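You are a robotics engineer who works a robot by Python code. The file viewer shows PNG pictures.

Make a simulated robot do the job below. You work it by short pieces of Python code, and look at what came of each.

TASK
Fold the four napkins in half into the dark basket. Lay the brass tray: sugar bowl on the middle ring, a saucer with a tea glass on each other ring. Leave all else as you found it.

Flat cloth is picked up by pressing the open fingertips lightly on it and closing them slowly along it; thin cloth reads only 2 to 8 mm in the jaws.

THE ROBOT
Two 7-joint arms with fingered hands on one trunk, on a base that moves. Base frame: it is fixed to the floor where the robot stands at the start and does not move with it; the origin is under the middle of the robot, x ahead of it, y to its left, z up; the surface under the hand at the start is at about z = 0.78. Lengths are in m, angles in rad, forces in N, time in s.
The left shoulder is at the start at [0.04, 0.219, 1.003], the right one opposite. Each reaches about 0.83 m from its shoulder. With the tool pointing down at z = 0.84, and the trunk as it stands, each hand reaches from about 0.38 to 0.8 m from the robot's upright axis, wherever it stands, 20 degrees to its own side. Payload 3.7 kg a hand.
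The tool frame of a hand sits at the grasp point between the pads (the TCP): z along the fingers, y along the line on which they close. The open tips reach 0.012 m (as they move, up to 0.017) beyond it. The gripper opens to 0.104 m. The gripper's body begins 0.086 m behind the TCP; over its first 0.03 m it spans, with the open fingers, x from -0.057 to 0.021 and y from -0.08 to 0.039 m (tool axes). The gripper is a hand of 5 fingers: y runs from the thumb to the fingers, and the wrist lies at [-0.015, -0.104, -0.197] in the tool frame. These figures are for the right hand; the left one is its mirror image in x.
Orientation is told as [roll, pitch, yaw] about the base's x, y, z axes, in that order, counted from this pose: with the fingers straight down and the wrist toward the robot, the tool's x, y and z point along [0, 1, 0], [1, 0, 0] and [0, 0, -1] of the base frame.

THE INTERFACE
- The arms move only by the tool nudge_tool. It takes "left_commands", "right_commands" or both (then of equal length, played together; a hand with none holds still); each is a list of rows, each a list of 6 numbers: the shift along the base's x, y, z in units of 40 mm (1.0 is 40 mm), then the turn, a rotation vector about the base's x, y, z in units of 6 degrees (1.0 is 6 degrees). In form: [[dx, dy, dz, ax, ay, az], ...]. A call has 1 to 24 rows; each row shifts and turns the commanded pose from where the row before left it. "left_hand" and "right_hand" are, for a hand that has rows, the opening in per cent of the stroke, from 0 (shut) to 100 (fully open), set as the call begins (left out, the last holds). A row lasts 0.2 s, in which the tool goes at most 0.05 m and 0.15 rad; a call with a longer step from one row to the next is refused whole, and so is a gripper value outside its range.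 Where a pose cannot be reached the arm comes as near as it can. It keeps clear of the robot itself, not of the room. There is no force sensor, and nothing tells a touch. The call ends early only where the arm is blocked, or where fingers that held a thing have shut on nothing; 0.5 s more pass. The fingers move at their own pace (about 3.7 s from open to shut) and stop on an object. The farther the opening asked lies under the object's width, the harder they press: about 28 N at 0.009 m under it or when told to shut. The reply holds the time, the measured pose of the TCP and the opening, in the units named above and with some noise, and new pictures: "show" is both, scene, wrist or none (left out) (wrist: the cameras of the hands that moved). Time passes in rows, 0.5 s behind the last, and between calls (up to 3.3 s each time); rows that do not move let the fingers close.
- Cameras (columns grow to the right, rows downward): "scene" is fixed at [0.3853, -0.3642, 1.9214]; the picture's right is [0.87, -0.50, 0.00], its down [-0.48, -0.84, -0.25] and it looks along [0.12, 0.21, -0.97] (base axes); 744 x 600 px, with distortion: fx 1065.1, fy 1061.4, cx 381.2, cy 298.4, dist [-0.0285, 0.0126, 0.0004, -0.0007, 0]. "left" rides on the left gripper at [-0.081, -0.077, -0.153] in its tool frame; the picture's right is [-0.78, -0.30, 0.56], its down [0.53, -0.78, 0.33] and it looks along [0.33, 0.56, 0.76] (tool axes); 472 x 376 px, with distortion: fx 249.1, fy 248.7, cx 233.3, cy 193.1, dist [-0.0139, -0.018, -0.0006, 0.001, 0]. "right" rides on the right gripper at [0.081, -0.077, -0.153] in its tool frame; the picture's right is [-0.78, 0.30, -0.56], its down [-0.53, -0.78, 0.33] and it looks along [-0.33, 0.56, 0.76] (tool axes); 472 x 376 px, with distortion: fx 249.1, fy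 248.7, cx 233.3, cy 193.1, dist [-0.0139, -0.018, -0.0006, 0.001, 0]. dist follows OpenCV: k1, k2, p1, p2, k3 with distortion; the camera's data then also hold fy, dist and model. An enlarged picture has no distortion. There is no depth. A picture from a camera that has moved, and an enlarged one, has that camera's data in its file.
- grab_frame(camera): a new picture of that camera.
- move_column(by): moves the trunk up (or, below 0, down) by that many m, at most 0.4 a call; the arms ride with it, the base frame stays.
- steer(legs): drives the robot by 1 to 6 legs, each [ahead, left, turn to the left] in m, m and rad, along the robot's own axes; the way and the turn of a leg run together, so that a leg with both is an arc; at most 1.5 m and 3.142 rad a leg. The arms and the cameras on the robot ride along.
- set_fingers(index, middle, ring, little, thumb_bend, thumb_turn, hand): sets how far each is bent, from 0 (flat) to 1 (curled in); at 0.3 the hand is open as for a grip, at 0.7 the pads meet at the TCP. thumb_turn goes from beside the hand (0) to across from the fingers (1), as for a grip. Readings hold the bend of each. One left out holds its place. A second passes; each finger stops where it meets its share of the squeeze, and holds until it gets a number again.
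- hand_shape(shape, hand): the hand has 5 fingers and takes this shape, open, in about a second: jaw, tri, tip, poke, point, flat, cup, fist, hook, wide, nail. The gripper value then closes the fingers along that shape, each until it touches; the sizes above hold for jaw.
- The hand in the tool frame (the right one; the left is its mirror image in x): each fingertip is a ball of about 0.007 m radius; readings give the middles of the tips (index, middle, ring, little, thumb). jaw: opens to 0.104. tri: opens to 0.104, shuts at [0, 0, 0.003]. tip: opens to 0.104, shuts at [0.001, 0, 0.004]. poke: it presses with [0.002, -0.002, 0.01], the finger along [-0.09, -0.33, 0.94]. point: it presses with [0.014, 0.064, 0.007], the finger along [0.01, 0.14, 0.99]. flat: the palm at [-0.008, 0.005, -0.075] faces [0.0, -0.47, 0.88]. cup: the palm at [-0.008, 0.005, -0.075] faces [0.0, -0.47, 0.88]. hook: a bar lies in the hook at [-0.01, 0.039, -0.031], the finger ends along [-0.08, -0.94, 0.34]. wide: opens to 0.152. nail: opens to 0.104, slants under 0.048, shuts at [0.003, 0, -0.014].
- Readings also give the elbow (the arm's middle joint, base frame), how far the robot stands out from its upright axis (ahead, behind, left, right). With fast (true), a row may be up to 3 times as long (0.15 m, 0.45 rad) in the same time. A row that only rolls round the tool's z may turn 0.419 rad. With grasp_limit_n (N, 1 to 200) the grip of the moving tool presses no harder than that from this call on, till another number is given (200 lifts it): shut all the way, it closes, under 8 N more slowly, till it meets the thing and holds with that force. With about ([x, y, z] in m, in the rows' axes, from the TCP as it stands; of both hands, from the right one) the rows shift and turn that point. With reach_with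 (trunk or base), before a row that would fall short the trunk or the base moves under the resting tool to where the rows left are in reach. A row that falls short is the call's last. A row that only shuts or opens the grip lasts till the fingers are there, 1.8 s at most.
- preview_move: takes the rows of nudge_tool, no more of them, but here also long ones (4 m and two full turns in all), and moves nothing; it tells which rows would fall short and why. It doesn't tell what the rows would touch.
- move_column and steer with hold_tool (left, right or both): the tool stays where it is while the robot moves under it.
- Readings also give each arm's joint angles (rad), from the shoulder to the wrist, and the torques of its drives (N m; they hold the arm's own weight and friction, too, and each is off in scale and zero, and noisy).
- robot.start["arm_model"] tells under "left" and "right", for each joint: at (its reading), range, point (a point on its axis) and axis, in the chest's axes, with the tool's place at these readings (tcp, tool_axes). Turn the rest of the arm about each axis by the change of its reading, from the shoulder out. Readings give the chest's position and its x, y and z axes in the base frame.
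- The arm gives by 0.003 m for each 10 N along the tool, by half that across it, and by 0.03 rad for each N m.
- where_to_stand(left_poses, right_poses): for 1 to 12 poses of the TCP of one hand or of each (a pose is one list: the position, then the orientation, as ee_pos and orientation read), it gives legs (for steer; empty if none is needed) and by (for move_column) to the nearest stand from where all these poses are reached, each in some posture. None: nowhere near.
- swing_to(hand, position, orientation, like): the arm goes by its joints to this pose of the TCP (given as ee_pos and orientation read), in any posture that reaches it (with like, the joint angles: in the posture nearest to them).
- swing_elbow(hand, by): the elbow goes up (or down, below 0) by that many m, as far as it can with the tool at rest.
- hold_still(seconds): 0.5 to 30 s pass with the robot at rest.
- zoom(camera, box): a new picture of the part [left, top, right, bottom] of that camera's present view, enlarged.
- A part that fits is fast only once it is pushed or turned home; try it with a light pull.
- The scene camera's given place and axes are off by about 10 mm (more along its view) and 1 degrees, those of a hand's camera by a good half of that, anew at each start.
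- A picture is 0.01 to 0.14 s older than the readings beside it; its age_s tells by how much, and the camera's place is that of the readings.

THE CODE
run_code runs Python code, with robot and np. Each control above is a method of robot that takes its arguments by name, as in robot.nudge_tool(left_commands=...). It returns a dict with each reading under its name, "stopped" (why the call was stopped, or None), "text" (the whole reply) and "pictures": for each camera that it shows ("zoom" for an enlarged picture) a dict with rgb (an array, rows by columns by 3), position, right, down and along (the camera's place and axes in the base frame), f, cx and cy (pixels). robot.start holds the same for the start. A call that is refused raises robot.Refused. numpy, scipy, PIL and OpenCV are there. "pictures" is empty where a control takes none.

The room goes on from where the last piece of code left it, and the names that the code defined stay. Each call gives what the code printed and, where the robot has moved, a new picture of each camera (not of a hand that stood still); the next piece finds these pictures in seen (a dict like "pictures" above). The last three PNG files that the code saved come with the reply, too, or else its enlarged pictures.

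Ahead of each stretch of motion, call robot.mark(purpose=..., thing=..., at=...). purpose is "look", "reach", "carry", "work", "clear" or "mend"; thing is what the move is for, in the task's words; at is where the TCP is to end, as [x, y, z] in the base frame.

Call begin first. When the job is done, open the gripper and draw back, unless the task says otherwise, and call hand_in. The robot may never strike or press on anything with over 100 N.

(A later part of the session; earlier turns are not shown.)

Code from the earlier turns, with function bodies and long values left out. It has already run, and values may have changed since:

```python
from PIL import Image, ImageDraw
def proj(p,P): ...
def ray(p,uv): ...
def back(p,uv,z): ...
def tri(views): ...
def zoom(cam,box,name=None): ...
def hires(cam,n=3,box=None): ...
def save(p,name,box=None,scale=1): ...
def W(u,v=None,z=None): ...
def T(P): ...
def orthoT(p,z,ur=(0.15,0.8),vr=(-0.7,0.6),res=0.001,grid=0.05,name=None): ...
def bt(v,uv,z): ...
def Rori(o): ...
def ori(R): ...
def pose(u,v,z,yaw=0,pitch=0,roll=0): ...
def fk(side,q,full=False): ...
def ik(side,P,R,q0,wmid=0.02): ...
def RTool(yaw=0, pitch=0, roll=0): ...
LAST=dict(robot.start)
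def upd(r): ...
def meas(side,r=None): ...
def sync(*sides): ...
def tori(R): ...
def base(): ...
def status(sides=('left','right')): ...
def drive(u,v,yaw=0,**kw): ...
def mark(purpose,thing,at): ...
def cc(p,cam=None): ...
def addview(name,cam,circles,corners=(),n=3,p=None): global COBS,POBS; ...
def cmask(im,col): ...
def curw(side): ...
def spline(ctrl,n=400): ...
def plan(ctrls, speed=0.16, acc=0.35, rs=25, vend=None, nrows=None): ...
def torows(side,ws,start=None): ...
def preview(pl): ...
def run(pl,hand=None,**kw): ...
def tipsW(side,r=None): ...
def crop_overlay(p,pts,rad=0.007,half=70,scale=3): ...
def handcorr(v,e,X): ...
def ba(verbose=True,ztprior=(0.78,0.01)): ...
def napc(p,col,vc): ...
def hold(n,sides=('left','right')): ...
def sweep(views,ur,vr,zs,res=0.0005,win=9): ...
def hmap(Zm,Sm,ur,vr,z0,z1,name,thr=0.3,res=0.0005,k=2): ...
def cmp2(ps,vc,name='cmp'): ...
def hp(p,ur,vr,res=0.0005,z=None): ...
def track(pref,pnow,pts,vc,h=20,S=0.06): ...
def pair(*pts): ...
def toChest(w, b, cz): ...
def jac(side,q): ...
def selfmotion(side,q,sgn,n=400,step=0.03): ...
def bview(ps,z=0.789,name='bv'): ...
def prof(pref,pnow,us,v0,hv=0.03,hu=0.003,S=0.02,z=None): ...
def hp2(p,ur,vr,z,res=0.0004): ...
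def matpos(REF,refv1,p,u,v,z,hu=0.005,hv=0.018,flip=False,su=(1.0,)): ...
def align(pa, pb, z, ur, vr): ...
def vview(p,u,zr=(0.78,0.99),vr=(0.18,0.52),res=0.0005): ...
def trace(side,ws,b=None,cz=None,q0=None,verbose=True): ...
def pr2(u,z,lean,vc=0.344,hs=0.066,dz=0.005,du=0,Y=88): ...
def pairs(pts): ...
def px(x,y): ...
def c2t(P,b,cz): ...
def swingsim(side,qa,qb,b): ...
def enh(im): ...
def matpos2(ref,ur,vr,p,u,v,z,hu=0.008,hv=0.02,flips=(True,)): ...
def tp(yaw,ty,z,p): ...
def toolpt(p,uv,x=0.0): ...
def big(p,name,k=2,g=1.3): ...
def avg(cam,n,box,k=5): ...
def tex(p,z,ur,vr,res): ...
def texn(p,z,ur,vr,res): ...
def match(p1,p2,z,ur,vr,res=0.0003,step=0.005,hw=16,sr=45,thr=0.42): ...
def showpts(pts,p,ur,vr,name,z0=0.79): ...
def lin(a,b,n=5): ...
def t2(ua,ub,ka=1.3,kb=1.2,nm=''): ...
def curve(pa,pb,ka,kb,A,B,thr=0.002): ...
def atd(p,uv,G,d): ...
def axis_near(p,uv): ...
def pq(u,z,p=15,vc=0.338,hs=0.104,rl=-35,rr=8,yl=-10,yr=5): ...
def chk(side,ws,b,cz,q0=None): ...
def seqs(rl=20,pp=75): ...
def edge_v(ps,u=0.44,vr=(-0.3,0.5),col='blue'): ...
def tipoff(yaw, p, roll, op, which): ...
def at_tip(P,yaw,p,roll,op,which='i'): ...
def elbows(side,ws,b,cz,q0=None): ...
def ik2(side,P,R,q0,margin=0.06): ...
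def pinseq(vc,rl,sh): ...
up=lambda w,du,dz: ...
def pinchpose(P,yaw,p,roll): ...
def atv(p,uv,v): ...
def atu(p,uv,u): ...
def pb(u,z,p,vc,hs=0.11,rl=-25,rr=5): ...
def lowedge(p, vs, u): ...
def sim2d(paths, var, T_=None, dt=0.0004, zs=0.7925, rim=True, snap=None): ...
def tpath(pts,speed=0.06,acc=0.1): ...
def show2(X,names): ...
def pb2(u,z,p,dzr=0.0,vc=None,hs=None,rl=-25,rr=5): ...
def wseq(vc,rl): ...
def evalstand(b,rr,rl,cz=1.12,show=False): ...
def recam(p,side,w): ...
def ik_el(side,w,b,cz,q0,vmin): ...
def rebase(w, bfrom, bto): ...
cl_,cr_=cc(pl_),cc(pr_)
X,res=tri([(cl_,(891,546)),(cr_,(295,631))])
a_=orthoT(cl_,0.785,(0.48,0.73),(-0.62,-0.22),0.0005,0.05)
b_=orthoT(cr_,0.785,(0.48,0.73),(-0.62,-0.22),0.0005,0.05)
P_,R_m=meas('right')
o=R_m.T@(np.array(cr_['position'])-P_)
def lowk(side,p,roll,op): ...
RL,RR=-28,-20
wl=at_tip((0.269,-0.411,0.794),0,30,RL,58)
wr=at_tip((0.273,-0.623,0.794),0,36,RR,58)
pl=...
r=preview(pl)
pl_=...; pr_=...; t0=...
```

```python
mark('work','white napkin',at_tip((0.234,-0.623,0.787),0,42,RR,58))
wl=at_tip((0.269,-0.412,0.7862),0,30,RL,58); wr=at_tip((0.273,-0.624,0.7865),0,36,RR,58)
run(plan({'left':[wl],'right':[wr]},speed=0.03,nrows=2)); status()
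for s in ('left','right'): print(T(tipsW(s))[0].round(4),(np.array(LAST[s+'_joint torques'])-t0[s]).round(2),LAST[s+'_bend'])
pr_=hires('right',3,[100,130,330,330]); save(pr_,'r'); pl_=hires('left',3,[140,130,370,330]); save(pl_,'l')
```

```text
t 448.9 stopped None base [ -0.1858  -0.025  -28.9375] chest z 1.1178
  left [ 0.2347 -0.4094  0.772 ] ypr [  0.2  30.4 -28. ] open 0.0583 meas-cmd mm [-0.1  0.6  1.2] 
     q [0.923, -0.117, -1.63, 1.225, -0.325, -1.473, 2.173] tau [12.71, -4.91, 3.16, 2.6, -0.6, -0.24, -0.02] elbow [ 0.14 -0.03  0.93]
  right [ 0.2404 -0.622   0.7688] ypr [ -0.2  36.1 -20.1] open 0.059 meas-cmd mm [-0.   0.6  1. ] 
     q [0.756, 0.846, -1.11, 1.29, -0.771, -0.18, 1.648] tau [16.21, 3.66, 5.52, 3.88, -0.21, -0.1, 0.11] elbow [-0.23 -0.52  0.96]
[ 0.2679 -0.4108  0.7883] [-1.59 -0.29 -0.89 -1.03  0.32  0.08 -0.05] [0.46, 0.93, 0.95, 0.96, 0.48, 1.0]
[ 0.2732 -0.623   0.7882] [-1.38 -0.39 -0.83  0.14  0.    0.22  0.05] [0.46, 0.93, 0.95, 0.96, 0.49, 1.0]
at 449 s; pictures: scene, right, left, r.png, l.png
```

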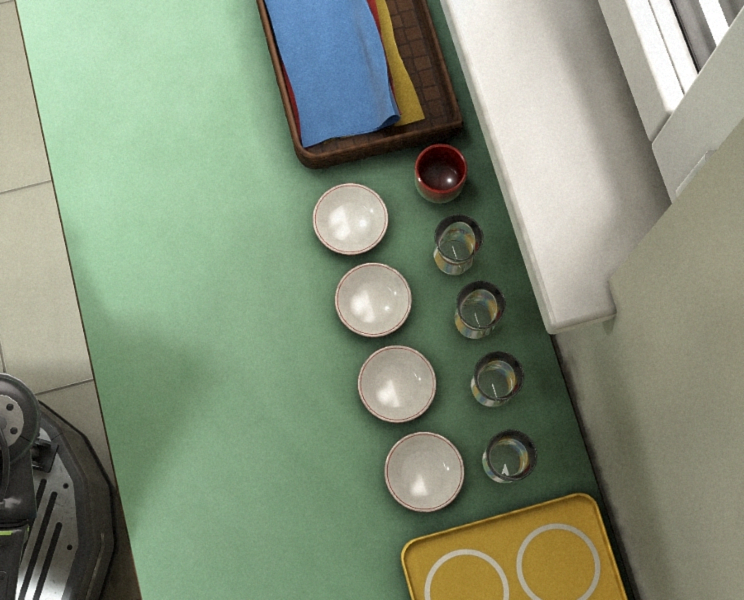

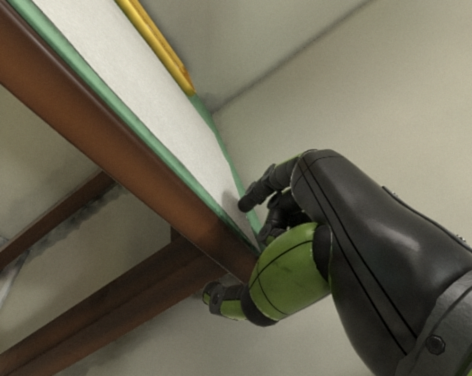

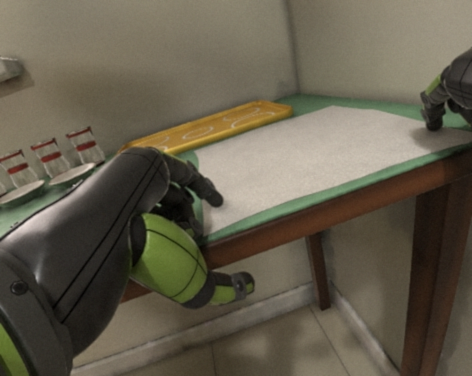

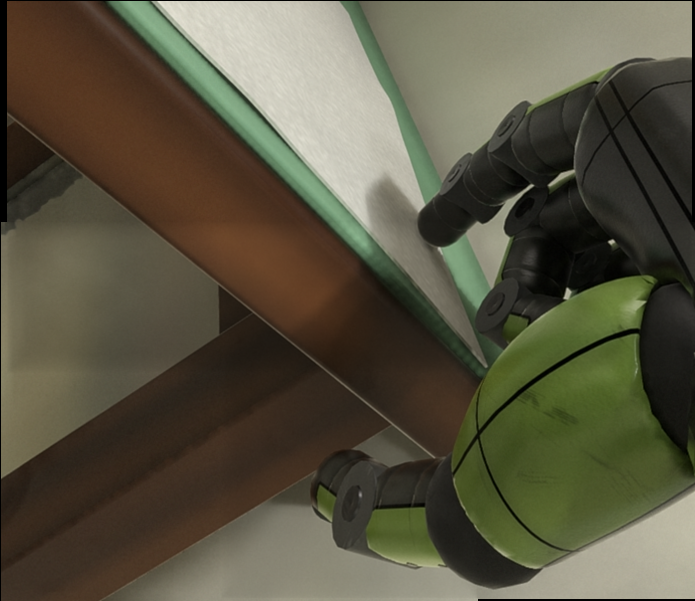

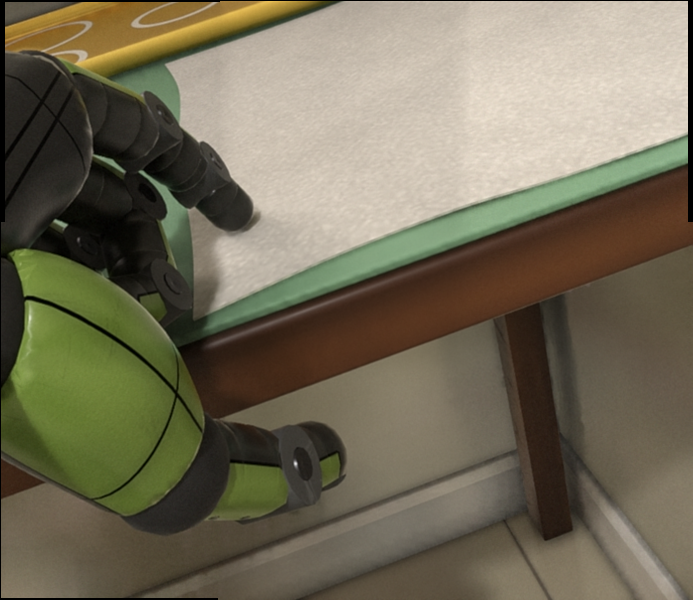

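```python
fs=np.array([0.02,0.09,0.19,0.30,0.41,0.52,0.63,0.74,0.85,0.95,1.0])
pl={'left':np.array([at_tip((0.269-0.039*f,-0.412,0.7850),0,30+8*f,RL,58) for f in fs]),'right':np.array([at_tip((0.273-0.039*f,-0.624,0.7853),0,36+6*f,RR,58) for f in fs])}
r=preview(pl)
if 'every row' in r['text']:
    run(pl); status()
    for s in ('left','right'): print(T(tipsW(s))[0].round(4),(np.array(LAST[s+'_joint torques'])-t0[s]).round(2),LAST[s+'_bend'])
    pr_=hires('right',2); save(pr_,'r'); pl_=hires('left',2); save(pl_,'l')
```

```text
preview rows 11 : every row is in reach
left fingertips at the last pose, as now bent (base frame): [[0.119, -0.456, 0.785], [0.071, -0.41, 0.792], [0.074, -0.393, 0.79], [0.076, -0.38, 0.79], [0.061, -0.44, 0.74]]
right fingertips at the last pose, as now bent (base frame): [[0.071, -0.662, 0.786], [0.01, -0.637, 0.796], [-0.004, -0.646, 0.803], [-0.014, -0.653, 0.811], [0.015, -0.647, 0.736]]
t 451.6 stopped None base [ -0.1858  -0.025  -28.9375] chest z 1.1181
  left [ 0.2006 -0.4082  0.7674] ypr [  0.7  38.2 -28.4] open 0.0616 meas-cmd mm [2.4 1.8 2.4] 
     q [0.796, -0.187, -1.625, 1.169, -0.571, -1.539, 2.147] tau [8.49, -7.59, 1.38, 3.94, 0.12, 0.28, 0.01] elbow [ 0.11 -0.03  0.9 ]
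  right [ 0.205  -0.6215  0.7657] ypr [  0.5  42.2 -20.4] open 0.0601 meas-cmd mm [1.5 1.  2.4] 
     q [0.332, 0.705, -0.45, 1.349, -1.143, 0.049, 1.646] tau [9.45, 5.24, 3.39, 3.96, -0.07, 0.07, 0.02] elbow [-0.27 -0.46  0.89]
[ 0.2329 -0.4099  0.788 ] [-5.81 -2.97 -2.67  0.31  1.04  0.6  -0.02] [0.46, 0.93, 0.95, 0.96, 0.45, 1.0]
[ 0.2357 -0.6222  0.7885] [-8.14  1.19 -2.96  0.22  0.14  0.39 -0.04] [0.46, 0.93, 0.95, 0.96, 0.47, 1.0]
at 452 s; pictures: scene, right, left, r.png, l.png
```

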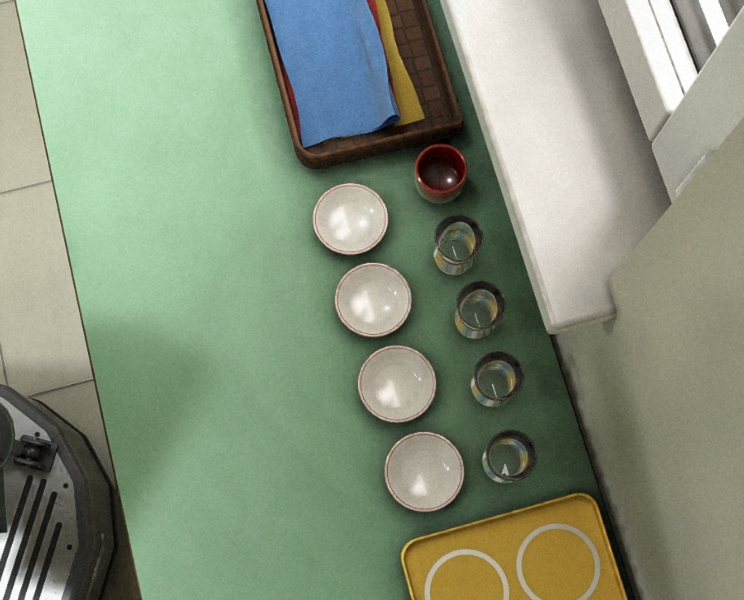

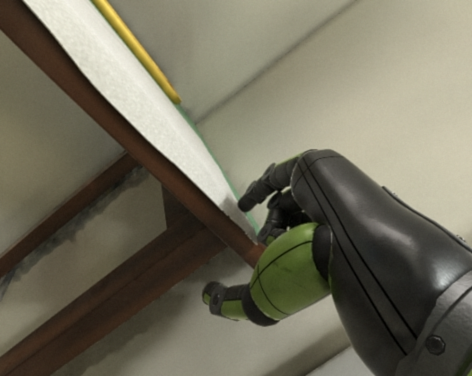

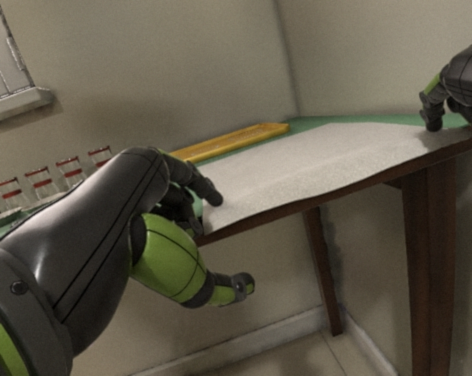

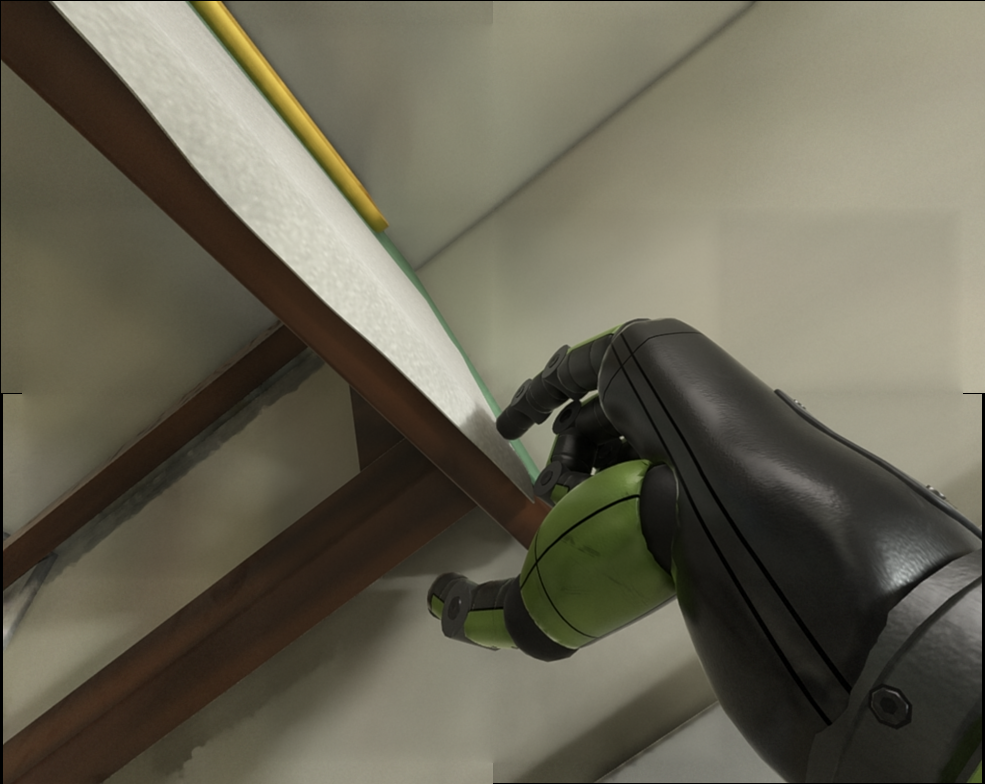

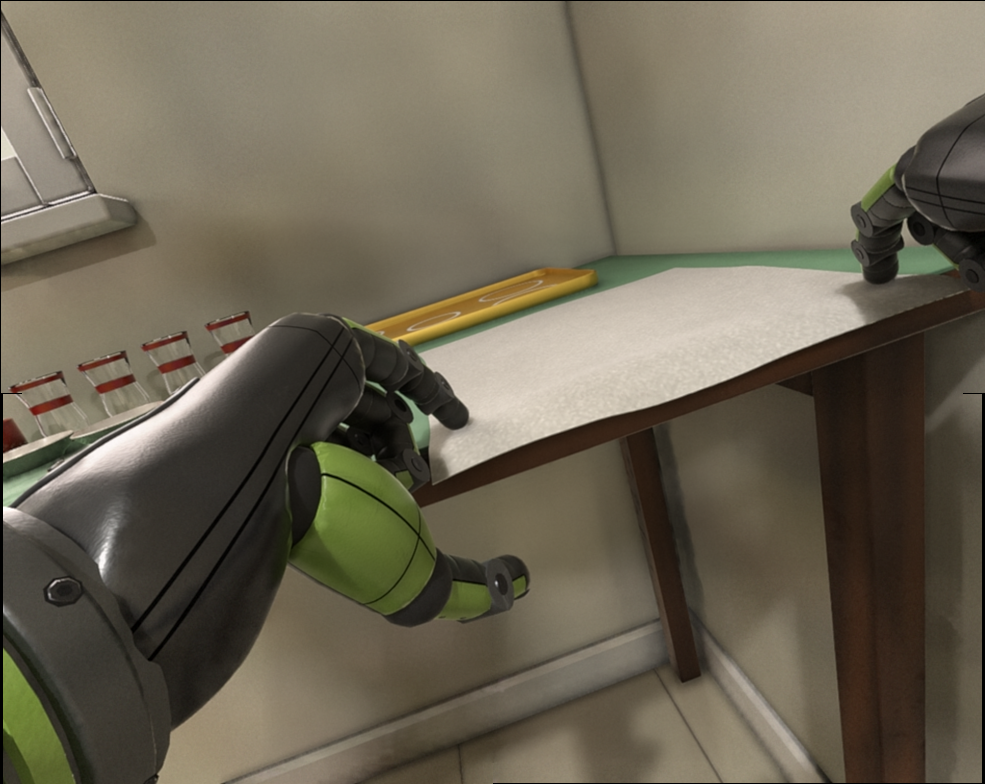

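```python
for v in (-0.391,-0.394,-0.397): print('NL',atv(pl_,(433,485),v))
for u in (0.192,0.197,0.202): print('NL',atu(pl_,(433,485),u),'NR',atu(pr_,(533,501),u),atu(pl_,(967,290),u))
X,res=tri([(cc(pl_),(967,290)),(cc(pr_),(533,501))]); print(T(X),res)
X,res=tri([(cc(pl_),(880,269)),(cc(pr_),(510,427))]); print('tip',T(X),res,T(tipsW('right'))[0],atv(pl_,(880,269),-0.6222),atv(pl_,(967,290),-0.637))
```

```text
NL [ 0.2163 -0.391   0.7645]
NL [ 0.189  -0.394   0.7776]
NL [ 0.1616 -0.397   0.7907]
NL [ 0.192  -0.3937  0.7761] NR [ 0.192  -0.6236  0.7797] [ 0.192  -0.6255  0.7798]
NL [ 0.197  -0.3931  0.7737] NR [ 0.197  -0.6291  0.7787] [ 0.197  -0.6318  0.7775]
NL [ 0.202  -0.3926  0.7713] NR [ 0.202  -0.6346  0.7778] [ 0.202  -0.6382  0.7753]
[ 0.1916 -0.624   0.7799] [np.float64(0.0006237762404851263), np.float64(0.0006237762404850711)]
tip [ 0.2241 -0.6171  0.789 ] [np.float64(0.0019279646516397755), np.float64(0.001927964651639851)] [ 0.2357 -0.6222  0.7885] [ 0.2269 -0.6222  0.789 ] [ 0.2011 -0.637   0.7757]
at 452 s; pictures: none, as the robot has not moved
```

```python
tl_,tr_=T(tipsW('left'))[4],T(tipsW('right'))[4]; print(tl_,tr_)
VL,VR=-0.4075,-0.625
Ls=[at_tip((tl_[0],VL-0.002,tl_[2]+0.006),0,44,RL,58,'t'),at_tip((0.190,VL,0.7425),0,55,RL,58,'t'),at_tip((0.2145,VL,0.743),0,60,RL,58,'t')]
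Rs=[at_tip((tr_[0],VR,tr_[2]+0.006),0,47,RR,58,'t'),at_tip((0.194,VR,0.7425),0,56,RR,58,'t'),at_tip((0.218,VR,0.743),0,60,RR,58,'t')]
mark('reach','white napkin',Rs[-1])
pl=plan({'left':Ls,'right':Rs},speed=0.045,rs=20)
for s in pl: print(s,[(np.array(w[:3])+tipoff(*w[3:],58,'i'))[[0,2]].round(3).tolist() for w in pl[s]])
r=preview(pl)
if 'every row' in r['text']:
    run(pl); status()
    for s in ('left','right'): print(T(tipsW(s))[[0,4]].round(4).tolist())
    pr_=hires('right',3,[100,130,330,330]); save(pr_,'r'); pl_=hires('left',3,[140,130,370,330]); save(pl_,'l'); z2=zoom('left',[392,60,472,160],'z2')
```

```text
[ 0.1729 -0.4095  0.7413] [ 0.1785 -0.623   0.7384]
left [[0.229, 0.791], [0.229, 0.797], [0.23, 0.8], [0.233, 0.802], [0.24, 0.804], [0.247, 0.806], [0.253, 0.807]]
right [[0.233, 0.791], [0.232, 0.797], [0.233, 0.801], [0.236, 0.803], [0.243, 0.805], [0.251, 0.806], [0.256, 0.807]]
preview rows 7 : every row is in reach
left fingertips at the last pose, as now bent (base frame): [[0.142, -0.457, 0.808], [0.096, -0.413, 0.792], [0.099, -0.395, 0.789], [0.101, -0.382, 0.789], [0.105, -0.447, 0.743]]
right fingertips at the last pose, as now bent (base frame): [[0.091, -0.669, 0.808], [0.031, -0.644, 0.797], [0.015, -0.652, 0.801], [0.004, -0.659, 0.805], [0.054, -0.659, 0.743]]
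t 453.5 stopped None base [ -0.1858  -0.025  -28.9375] chest z 1.1185
  left [ 0.2305 -0.4052  0.777 ] ypr [ -0.1  60.  -27.7] open 0.0601 meas-cmd mm [-0.2  0.8  0.2] 
     q [0.71, -0.227, -1.625, 0.904, -1.0, -1.494, 2.189] tau [11.72, -6.6, 2.04, 3.93, -0.83, -0.64, 0.01] elbow [ 0.08 -0.03  0.89]
  right [ 0.235  -0.6226  0.7771] ypr [ -0.1  60.  -20. ] open 0.0581 meas-cmd mm [1.  1.2 0.2] 
     q [0.344, 0.202, 0.218, 1.087, -1.009, 0.571, 0.956] tau [15.1, 3.21, 0.08, 8.98, 0.48, 0.41, 0.15] elbow [-0.18 -0.36  0.83]
[[0.252, -0.407, 0.8075], [0.2145, -0.4061, 0.7424]]
[[0.2565, -0.6236, 0.8072], [0.2181, -0.6238, 0.743]]
at 453 s; pictures: scene, right, left, r.png, l.png, z2.png
```

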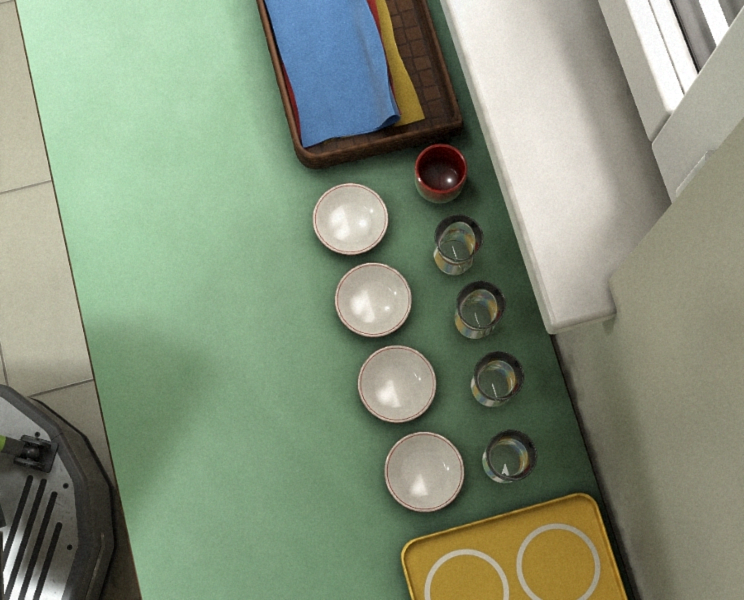

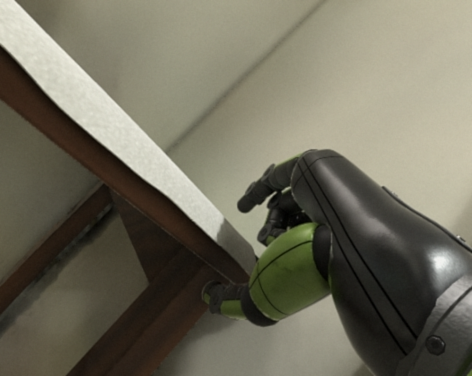

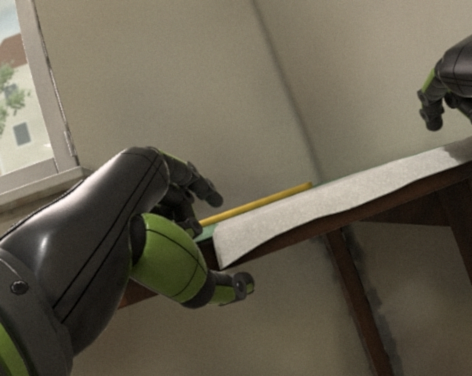

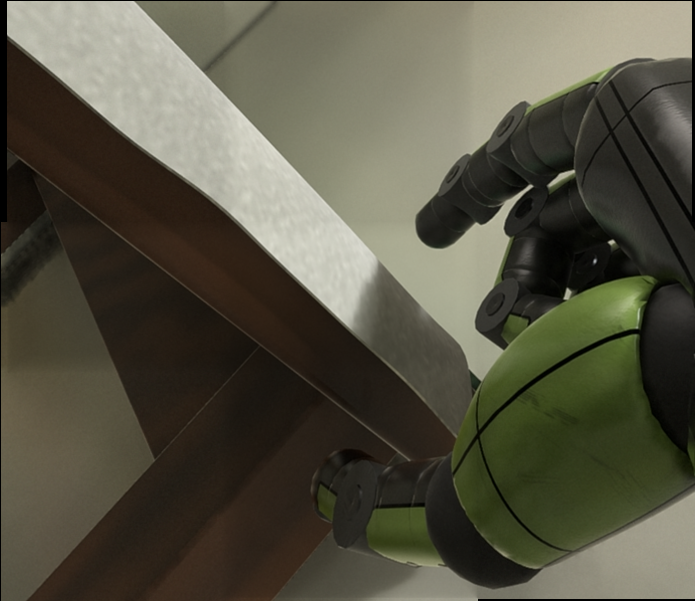

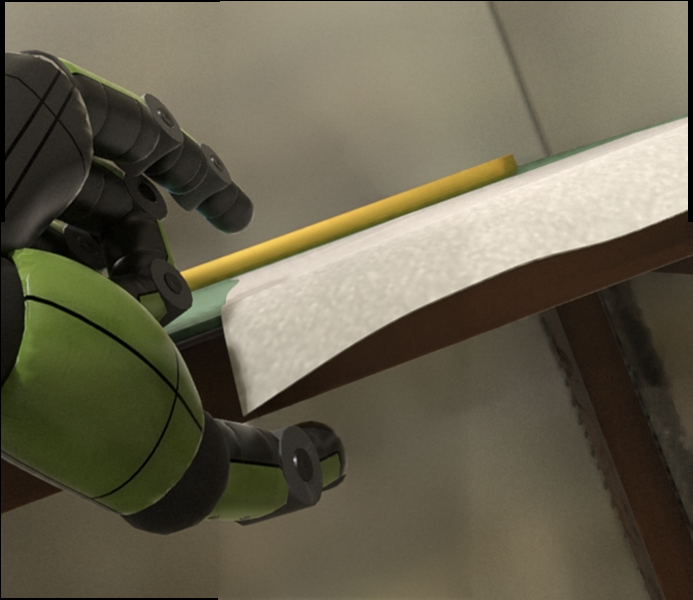

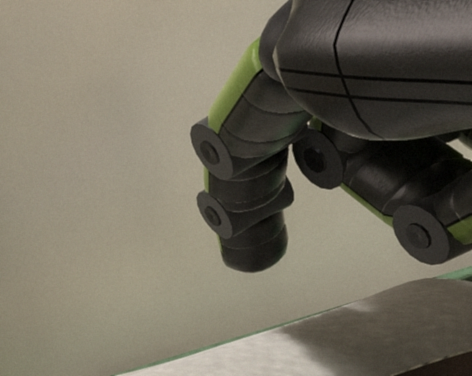

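```python
print([atu(pl_,(244,417),u).tolist() for u in (0.202,0.207,0.212)])
print([atu(pr_,(456,441),u).tolist() for u in (0.205,0.21,0.215)],[atu(pr_,(405,383),u).tolist() for u in (0.205,0.21,0.215)],[atu(pr_,(462,350),u).tolist() for u in (0.222,0.228)])
def pw(u,z,p,vc,hs=0.1085): return (u,vc+hs+0.002,z,0,p,RL),(u,vc-hs,z,0,p,RR)
vcw=-0.517
lift=[pw(0.21,0.785,60,vcw),pw(0.213,0.83,56,vcw),pw(0.25,0.95,38,vcw+0.01),pw(0.31,1.07,20,vcw+0.06),pw(0.32,1.07,15,-0.30)]
pl=plan(pairs(lift),speed=0.13,acc=0.2)
r=preview(pl)
for s in pl:
    o_=elbows(s,pl[s][::2],base(),1.12); print(s,o_[1].round(2).tolist(),round(o_[2],4),o_[3]); print(o_[0][-1][0].round(2))
```

```text
[[0.202, -0.3947, 0.7579], [0.207, -0.3943, 0.7569], [0.212, -0.3939, 0.7558]]
[[0.205, -0.627, 0.7662], [0.21, -0.6332, 0.766], [0.215, -0.6395, 0.7657]] [[0.205, -0.6031, 0.7684], [0.21, -0.6082, 0.7683], [0.215, -0.6133, 0.7681]] [[0.222, -0.6281, 0.7829], [0.228, -0.6346, 0.7834]]
preview rows 21 : every row is in reach
left fingertips at the last pose, as now bent (base frame): [[0.297, -0.274, 1.076], [0.257, -0.231, 1.105], [0.258, -0.213, 1.104], [0.261, -0.2, 1.105], [0.227, -0.256, 1.058]]
right fingertips at the last pose, as now bent (base frame): [[0.243, -0.486, 1.076], [0.194, -0.464, 1.114], [0.185, -0.474, 1.126], [0.179, -0.482, 1.136], [0.173, -0.467, 1.057]]
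left [[0.07, -0.04, 0.89], [0.08, -0.03, 0.89], [0.11, -0.02, 0.9], [0.13, -0.02, 0.91], [0.14, -0.02, 0.93], [0.16, -0.02, 0.95], [0.17, -0.02, 0.96], [0.18, -0.0, 0.96], [0.18, 0.0, 0.95], [0.15, -0.01, 0.93], [0.12, -0.03, 0.92]] 0.0 [0.13, 0.16, 0.24, 0.27, 0.29, 0.3, 0.29, 0.2, 0.11, 0.06, 0.06]
[ 0.8  -0.22 -0.21  2.13 -0.32 -1.95  0.63]
right [[-0.18, -0.36, 0.84], [-0.21, -0.36, 0.83], [-0.23, -0.41, 0.85], [-0.21, -0.42, 0.87], [-0.18, -0.44, 0.89], [-0.13, -0.46, 0.93], [-0.09, -0.46, 0.97], [-0.06, -0.45, 0.99], [-0.03, -0.41, 0.99], [-0.02, -0.4, 1.0], [-0.01, -0.39, 1.0]] 0.0212 [0.62, 0.68, 0.85, 0.54, 0.31, 0.21, 0.14, 0.06, 0.06, 0.06, 0.06]
[ 1.11  0.08 -0.34  1.56 -2.8   1.63  2.94]
at 453 s; pictures: scene
```

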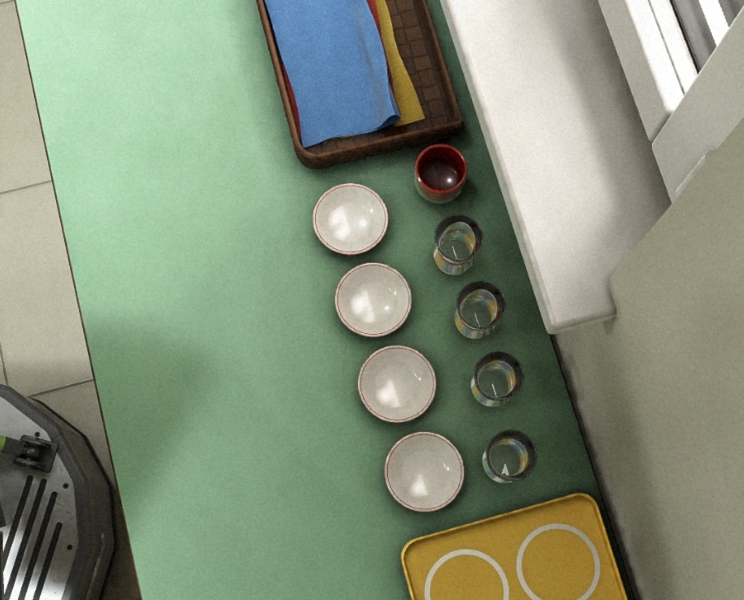

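```python
BL=(-0.118,0.343,0); bw=base()
def rb2(pp): return rebase(pp[0],BL,bw),rebase(pp[1],BL,bw)
def pq2(u,z,p,vc=0.345,hs=0.1095): return pb(u,z,p,vc,hs,RL,RR)
hang=rb2(pq2(0.455,1.067,15)); print(np.round(hang,3))
route=[pw(0.21,0.785,60,vcw),pw(0.213,0.83,56,vcw),pw(0.235,0.90,45,vcw+0.005),pw(0.27,0.99,30,vcw+0.02),pw(0.30,1.06,20,vcw+0.07),hang]+[rb2(pq2(*x)) for x in ((0.5125,1.03,18),(0.589,0.965,24),(0.645,0.872,25),(0.57,0.854,8),(0.55,0.826,-4),(0.53,0.88,0))]
P_=pairs(route); pl={}
for s in P_:
    S_=[curw(s)]+P_[s]; ws=[]
    for a_,c_ in zip(S_[:-1],S_[1:]): ws+=lin(a_,c_,2)
    pl[s]=np.array(ws)
r=preview(pl); print({k:v for k,v in r.items() if k not in('text','pictures')})
```

```text
[[  0.371  -0.203   1.067 -28.937  15.    -28.   ]
 [  0.264  -0.396   1.067 -28.937  15.    -20.   ]]
preview rows 24 : every row is in reach
left fingertips at the last pose, as now bent (base frame): [[0.388, -0.367, 0.877], [0.38, -0.316, 0.918], [0.39, -0.301, 0.917], [0.398, -0.291, 0.918], [0.334, -0.315, 0.878]]
right fingertips at the last pose, as now bent (base frame): [[0.237, -0.527, 0.876], [0.213, -0.492, 0.927], [0.202, -0.499, 0.94], [0.196, -0.505, 0.951], [0.182, -0.475, 0.877]]
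{'stopped': None, 'every row is in reach': '', 'left fingertips at the last pose, as now bent (base frame)': [[0.388, -0.367, 0.877], [0.38, -0.316, 0.918], [0.39, -0.301, 0.917], [0.398, -0.291, 0.918], [0.334, -0.315, 0.878]], 'right fingertips at the last pose, as now bent (base frame)': [[0.237, -0.527, 0.876], [0.213, -0.492, 0.927], [0.202, -0.499, 0.94], [0.196, -0.505, 0.951], [0.182, -0.475, 0.877]]}
at 453 s; pictures: scene
```

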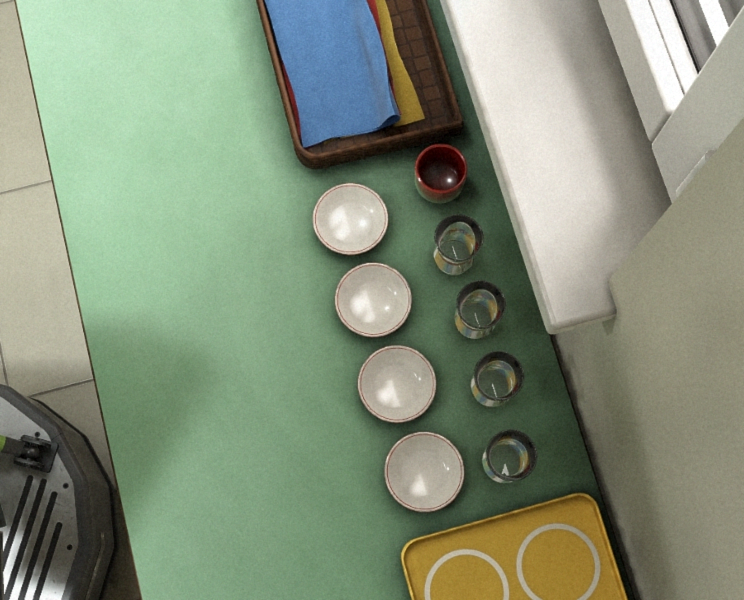

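```python
TLp=[(0.2150,0.748),(0.2140,0.7525),(0.2115,0.757),(0.2085,0.7615),(0.2060,0.765),(0.2043,0.768),(0.2040,0.7695)]
TRp=[(0.2180,0.749),(0.2175,0.7535),(0.2170,0.758),(0.2155,0.762),(0.2130,0.7655),(0.2110,0.768),(0.2105,0.7695)]
ops=[max(20,58-27*(0.2*(k+1)+0.25)) for k in range(7)]
pl={'left':np.array([at_tip((u,-0.4085,z),0,60,RL,o,'t') for (u,z),o in zip(TLp,ops)]),'right':np.array([at_tip((u,-0.6255,z),0,60,RR,o,'t') for (u,z),o in zip(TRp,ops)])}
run(pl,hand=20,grasp_limit_n=12); status()
for s in ('left','right'): print(T(tipsW(s))[[0,4]].round(4).tolist())
pr_=hires('right',3,[100,130,330,330]); save(pr_,'r'); pl_=hires('left',3,[140,130,370,330]); save(pl_,'l'); z2=zoom('left',[392,80,472,180],'z2')
```

```text
t 455.3 stopped None base [ -0.1858  -0.025  -28.9375] chest z 1.1185
  left [ 0.2106 -0.4056  0.7861] ypr [ -0.1  60.  -27.6] open 0.0202 meas-cmd mm [ 0.3  1.4 -0.3] 
     q [0.696, -0.232, -1.625, 0.965, -1.007, -1.536, 2.136] tau [11.95, -7.52, 1.95, 3.6, -0.96, -0.43, 0.04] elbow [ 0.08 -0.03  0.89]
  right [ 0.2174 -0.6238  0.7866] ypr [  0.1  59.9 -20. ] open 0.0211 meas-cmd mm [0.7 0.6 0.1] 
     q [0.284, 0.243, 0.199, 1.182, -1.012, 0.538, 1.03] tau [14.56, 3.44, 1.01, 8.76, 0.57, 0.46, 0.1] elbow [-0.2  -0.36  0.83]
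[[0.222, -0.4075, 0.7994], [0.2043, -0.4074, 0.7689]]
[[0.229, -0.625, 0.7993], [0.2105, -0.6248, 0.7693]]
at 455 s; pictures: scene, right, left, r.png, l.png, z2.png
```

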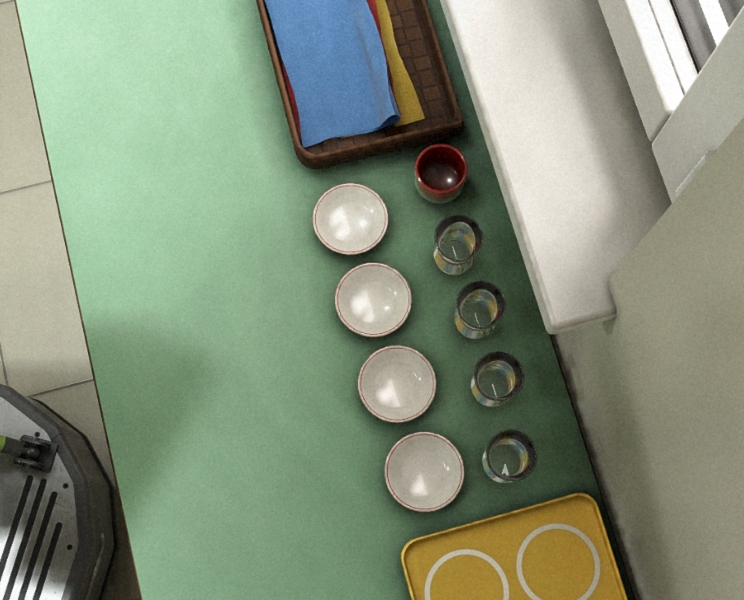

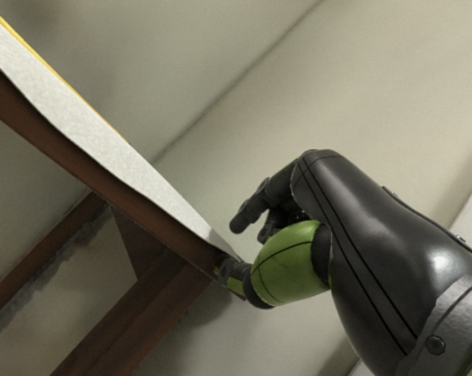

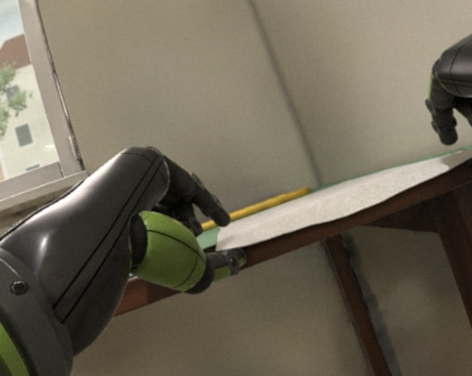

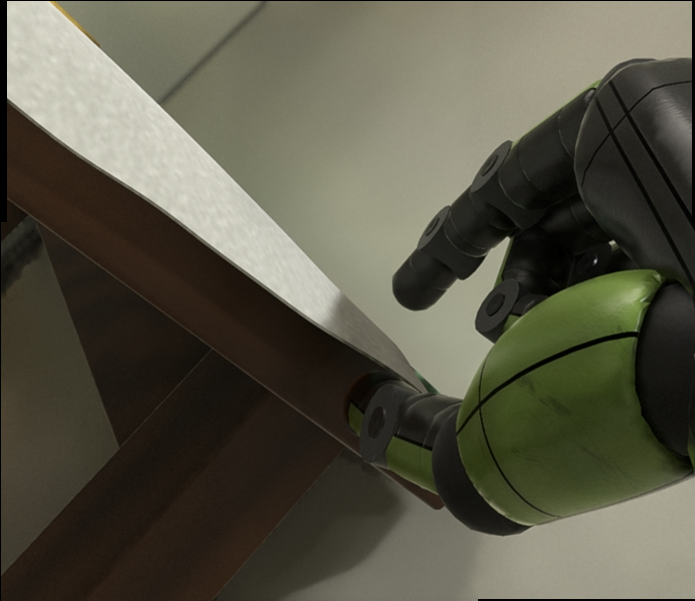

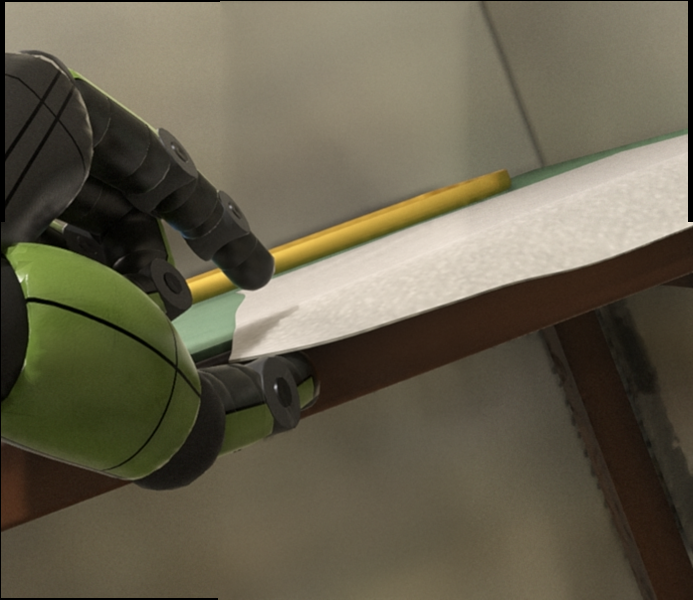

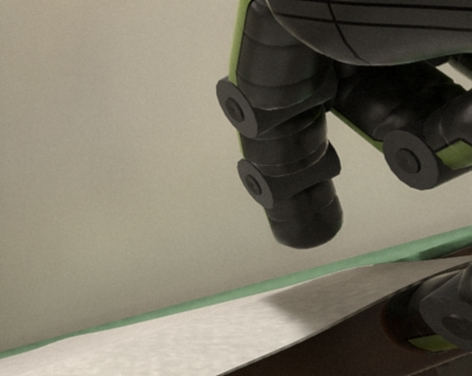

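```python
print('R corner',[atv(pr_,(426,394),v).tolist() for v in (-0.633,-0.637,-0.641)])
print('R edge',[atv(pr_,uv,-0.625).tolist() for uv in ((385,366),(395,371),(405,378))])
z2=zoom('left',[392,80,472,180],'z2'); print('from left cam',[atv(z2,uv,-0.625).tolist() for uv in ((400,283),(420,275),(440,267))],'tip',atv(z2,(307,215),-0.625))
print('L corner',[atu(pl_,(231,361),u).tolist() for u in (0.193,0.197)])
z1=zoom('right',[195,225,275,290],'z')
```

```text
R corner [[0.2077, -0.633, 0.7786], [0.2114, -0.637, 0.7786], [0.2151, -0.641, 0.7785]]
R edge [[0.2169, -0.625, 0.7769], [0.2131, -0.625, 0.7777], [0.2089, -0.625, 0.7781]]
Traceback (most recent call last):
  File "code270", line 3, in <module>
    z2=zoom('left',[392,80,472,180],'z2'); print('from left cam',[atv(z2,uv,-0.625).tolist() for uv in ((400,283),(420,275),(440,267))],'tip',atv(z2,(307,215),-0.625))
                                                                  ~~~^^^^^^^^^^^^^^
  File "code239", line 2, in atv
    c_=cc(p); o=T(np.array(c_['position'])); d=T(ray(c_,uv)[0]+np.array(c_['position']))-o
  File "code13", line 3, in cc
    cam=cam or p['cam']; q=corr(p,E[cam]); q['cam']=cam; return q
               ~^^^^^^^
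KeyError: 'cam'
at 455 s; pictures: z2.png
```

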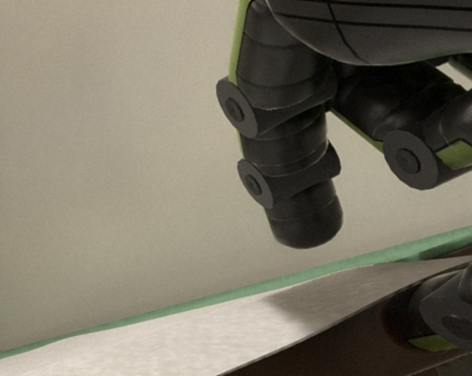

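```python
z2['cam']='left'
print('from left cam: edge',[atv(z2,uv,-0.625).tolist() for uv in ((380,294),(400,283),(420,275),(440,267))],'index',atv(z2,(307,215),-0.625),'thumb',atv(z2,(410,316),-0.625))
print('corner?',[atv(z2,(468,257),v).tolist() for v in (-0.634,-0.638)])
print('table end lower corner',[atv(pr_,(443,505),v).tolist() for v in (-0.680,-0.684,-0.688)])
print('L corner',[atu(pl_,(231,361),u).tolist() for u in (0.193,0.197)])
z1=zoom('right',[195,225,275,290],'z'); big(z1,'z',2,1.8); z3=zoom('left',[412,125,472,175],'z2'); big(z3,'z2',2,1.8)
```

```text
from left cam: edge [[0.2127, -0.625, 0.7751], [0.2075, -0.625, 0.7766], [0.2029, -0.625, 0.7774], [0.1984, -0.625, 0.7781]] index [ 0.2217 -0.625   0.7982] thumb [ 0.2083 -0.625   0.7686]
corner? [[0.2, -0.634, 0.7778], [0.2033, -0.638, 0.7774]]
table end lower corner [[0.2181, -0.68, 0.7578], [0.221, -0.684, 0.7573], [0.224, -0.688, 0.7568]]
L corner [[0.193, -0.3957, 0.7782], [0.197, -0.3954, 0.7776]]
at 455 s; pictures: z.png, z2.png
```

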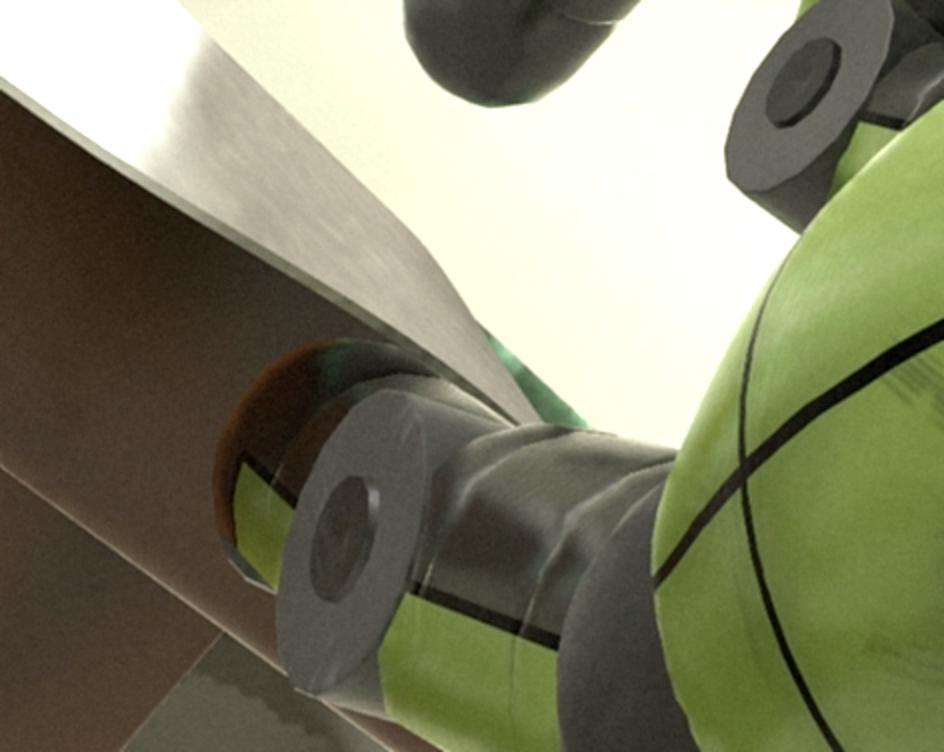

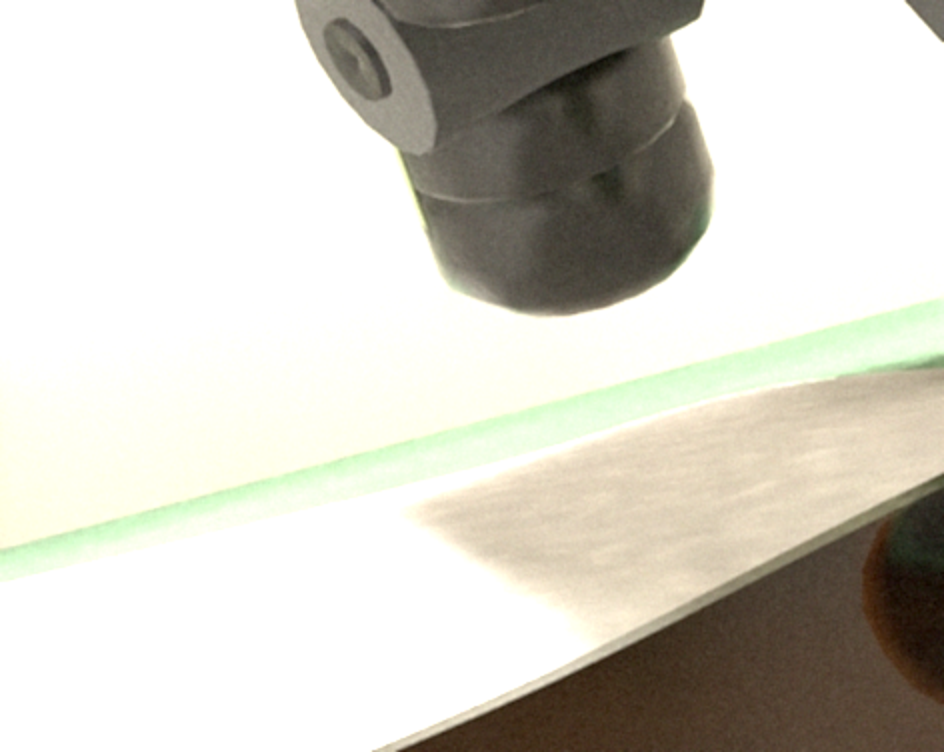

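```python
pl=plan({'left':[up(curw('left'),-0.003,-0.004)],'right':[up(curw('right'),-0.0012,-0.0035)]},nrows=3)
pl={s:np.vstack([w,np.tile(w[-1],(3,1))]) for s,w in pl.items()}
run(pl,hand=0,grasp_limit_n=12); status()
for s in ('left','right'): print(T(tipsW(s))[[0,4]].round(4).tolist())
pr_=hires('right',3,[100,130,330,330]); big(pr_,'r',1,1.5); pl_=hires('left',3,[140,130,370,330]); big(pl_,'l',1,1.3); z2=zoom('left',[392,100,472,180],'z2')
```

```text
t 457.0 stopped None base [ -0.1858  -0.025  -28.9375] chest z 1.1184
  left [ 0.208  -0.4057  0.7829] ypr [ -0.1  60.  -27.7] open 0.0 meas-cmd mm [0.6 1.3 0.5] 
     q [0.689, -0.241, -1.628, 0.949, -1.012, -1.538, 2.145] tau [11.81, -7.29, 2.11, 3.68, -0.92, -0.47, 0.01] elbow [ 0.08 -0.03  0.88]
  right [ 0.2153 -0.6234  0.7839] ypr [  0.1  60.  -20. ] open 0.0 meas-cmd mm [-0.2  1.   0.9] 
     q [0.283, 0.237, 0.208, 1.175, -1.007, 0.548, 1.016] tau [14.58, 3.25, 0.42, 7.32, 0.3, 0.37, 0.05] elbow [-0.21 -0.36  0.83]
[[0.212, -0.4128, 0.787], [0.2092, -0.4065, 0.7766]]
[[0.2222, -0.6243, 0.7872], [0.2153, -0.6252, 0.7764]]
at 457 s; pictures: scene, right, left, r.png, l.png, z2.png
```

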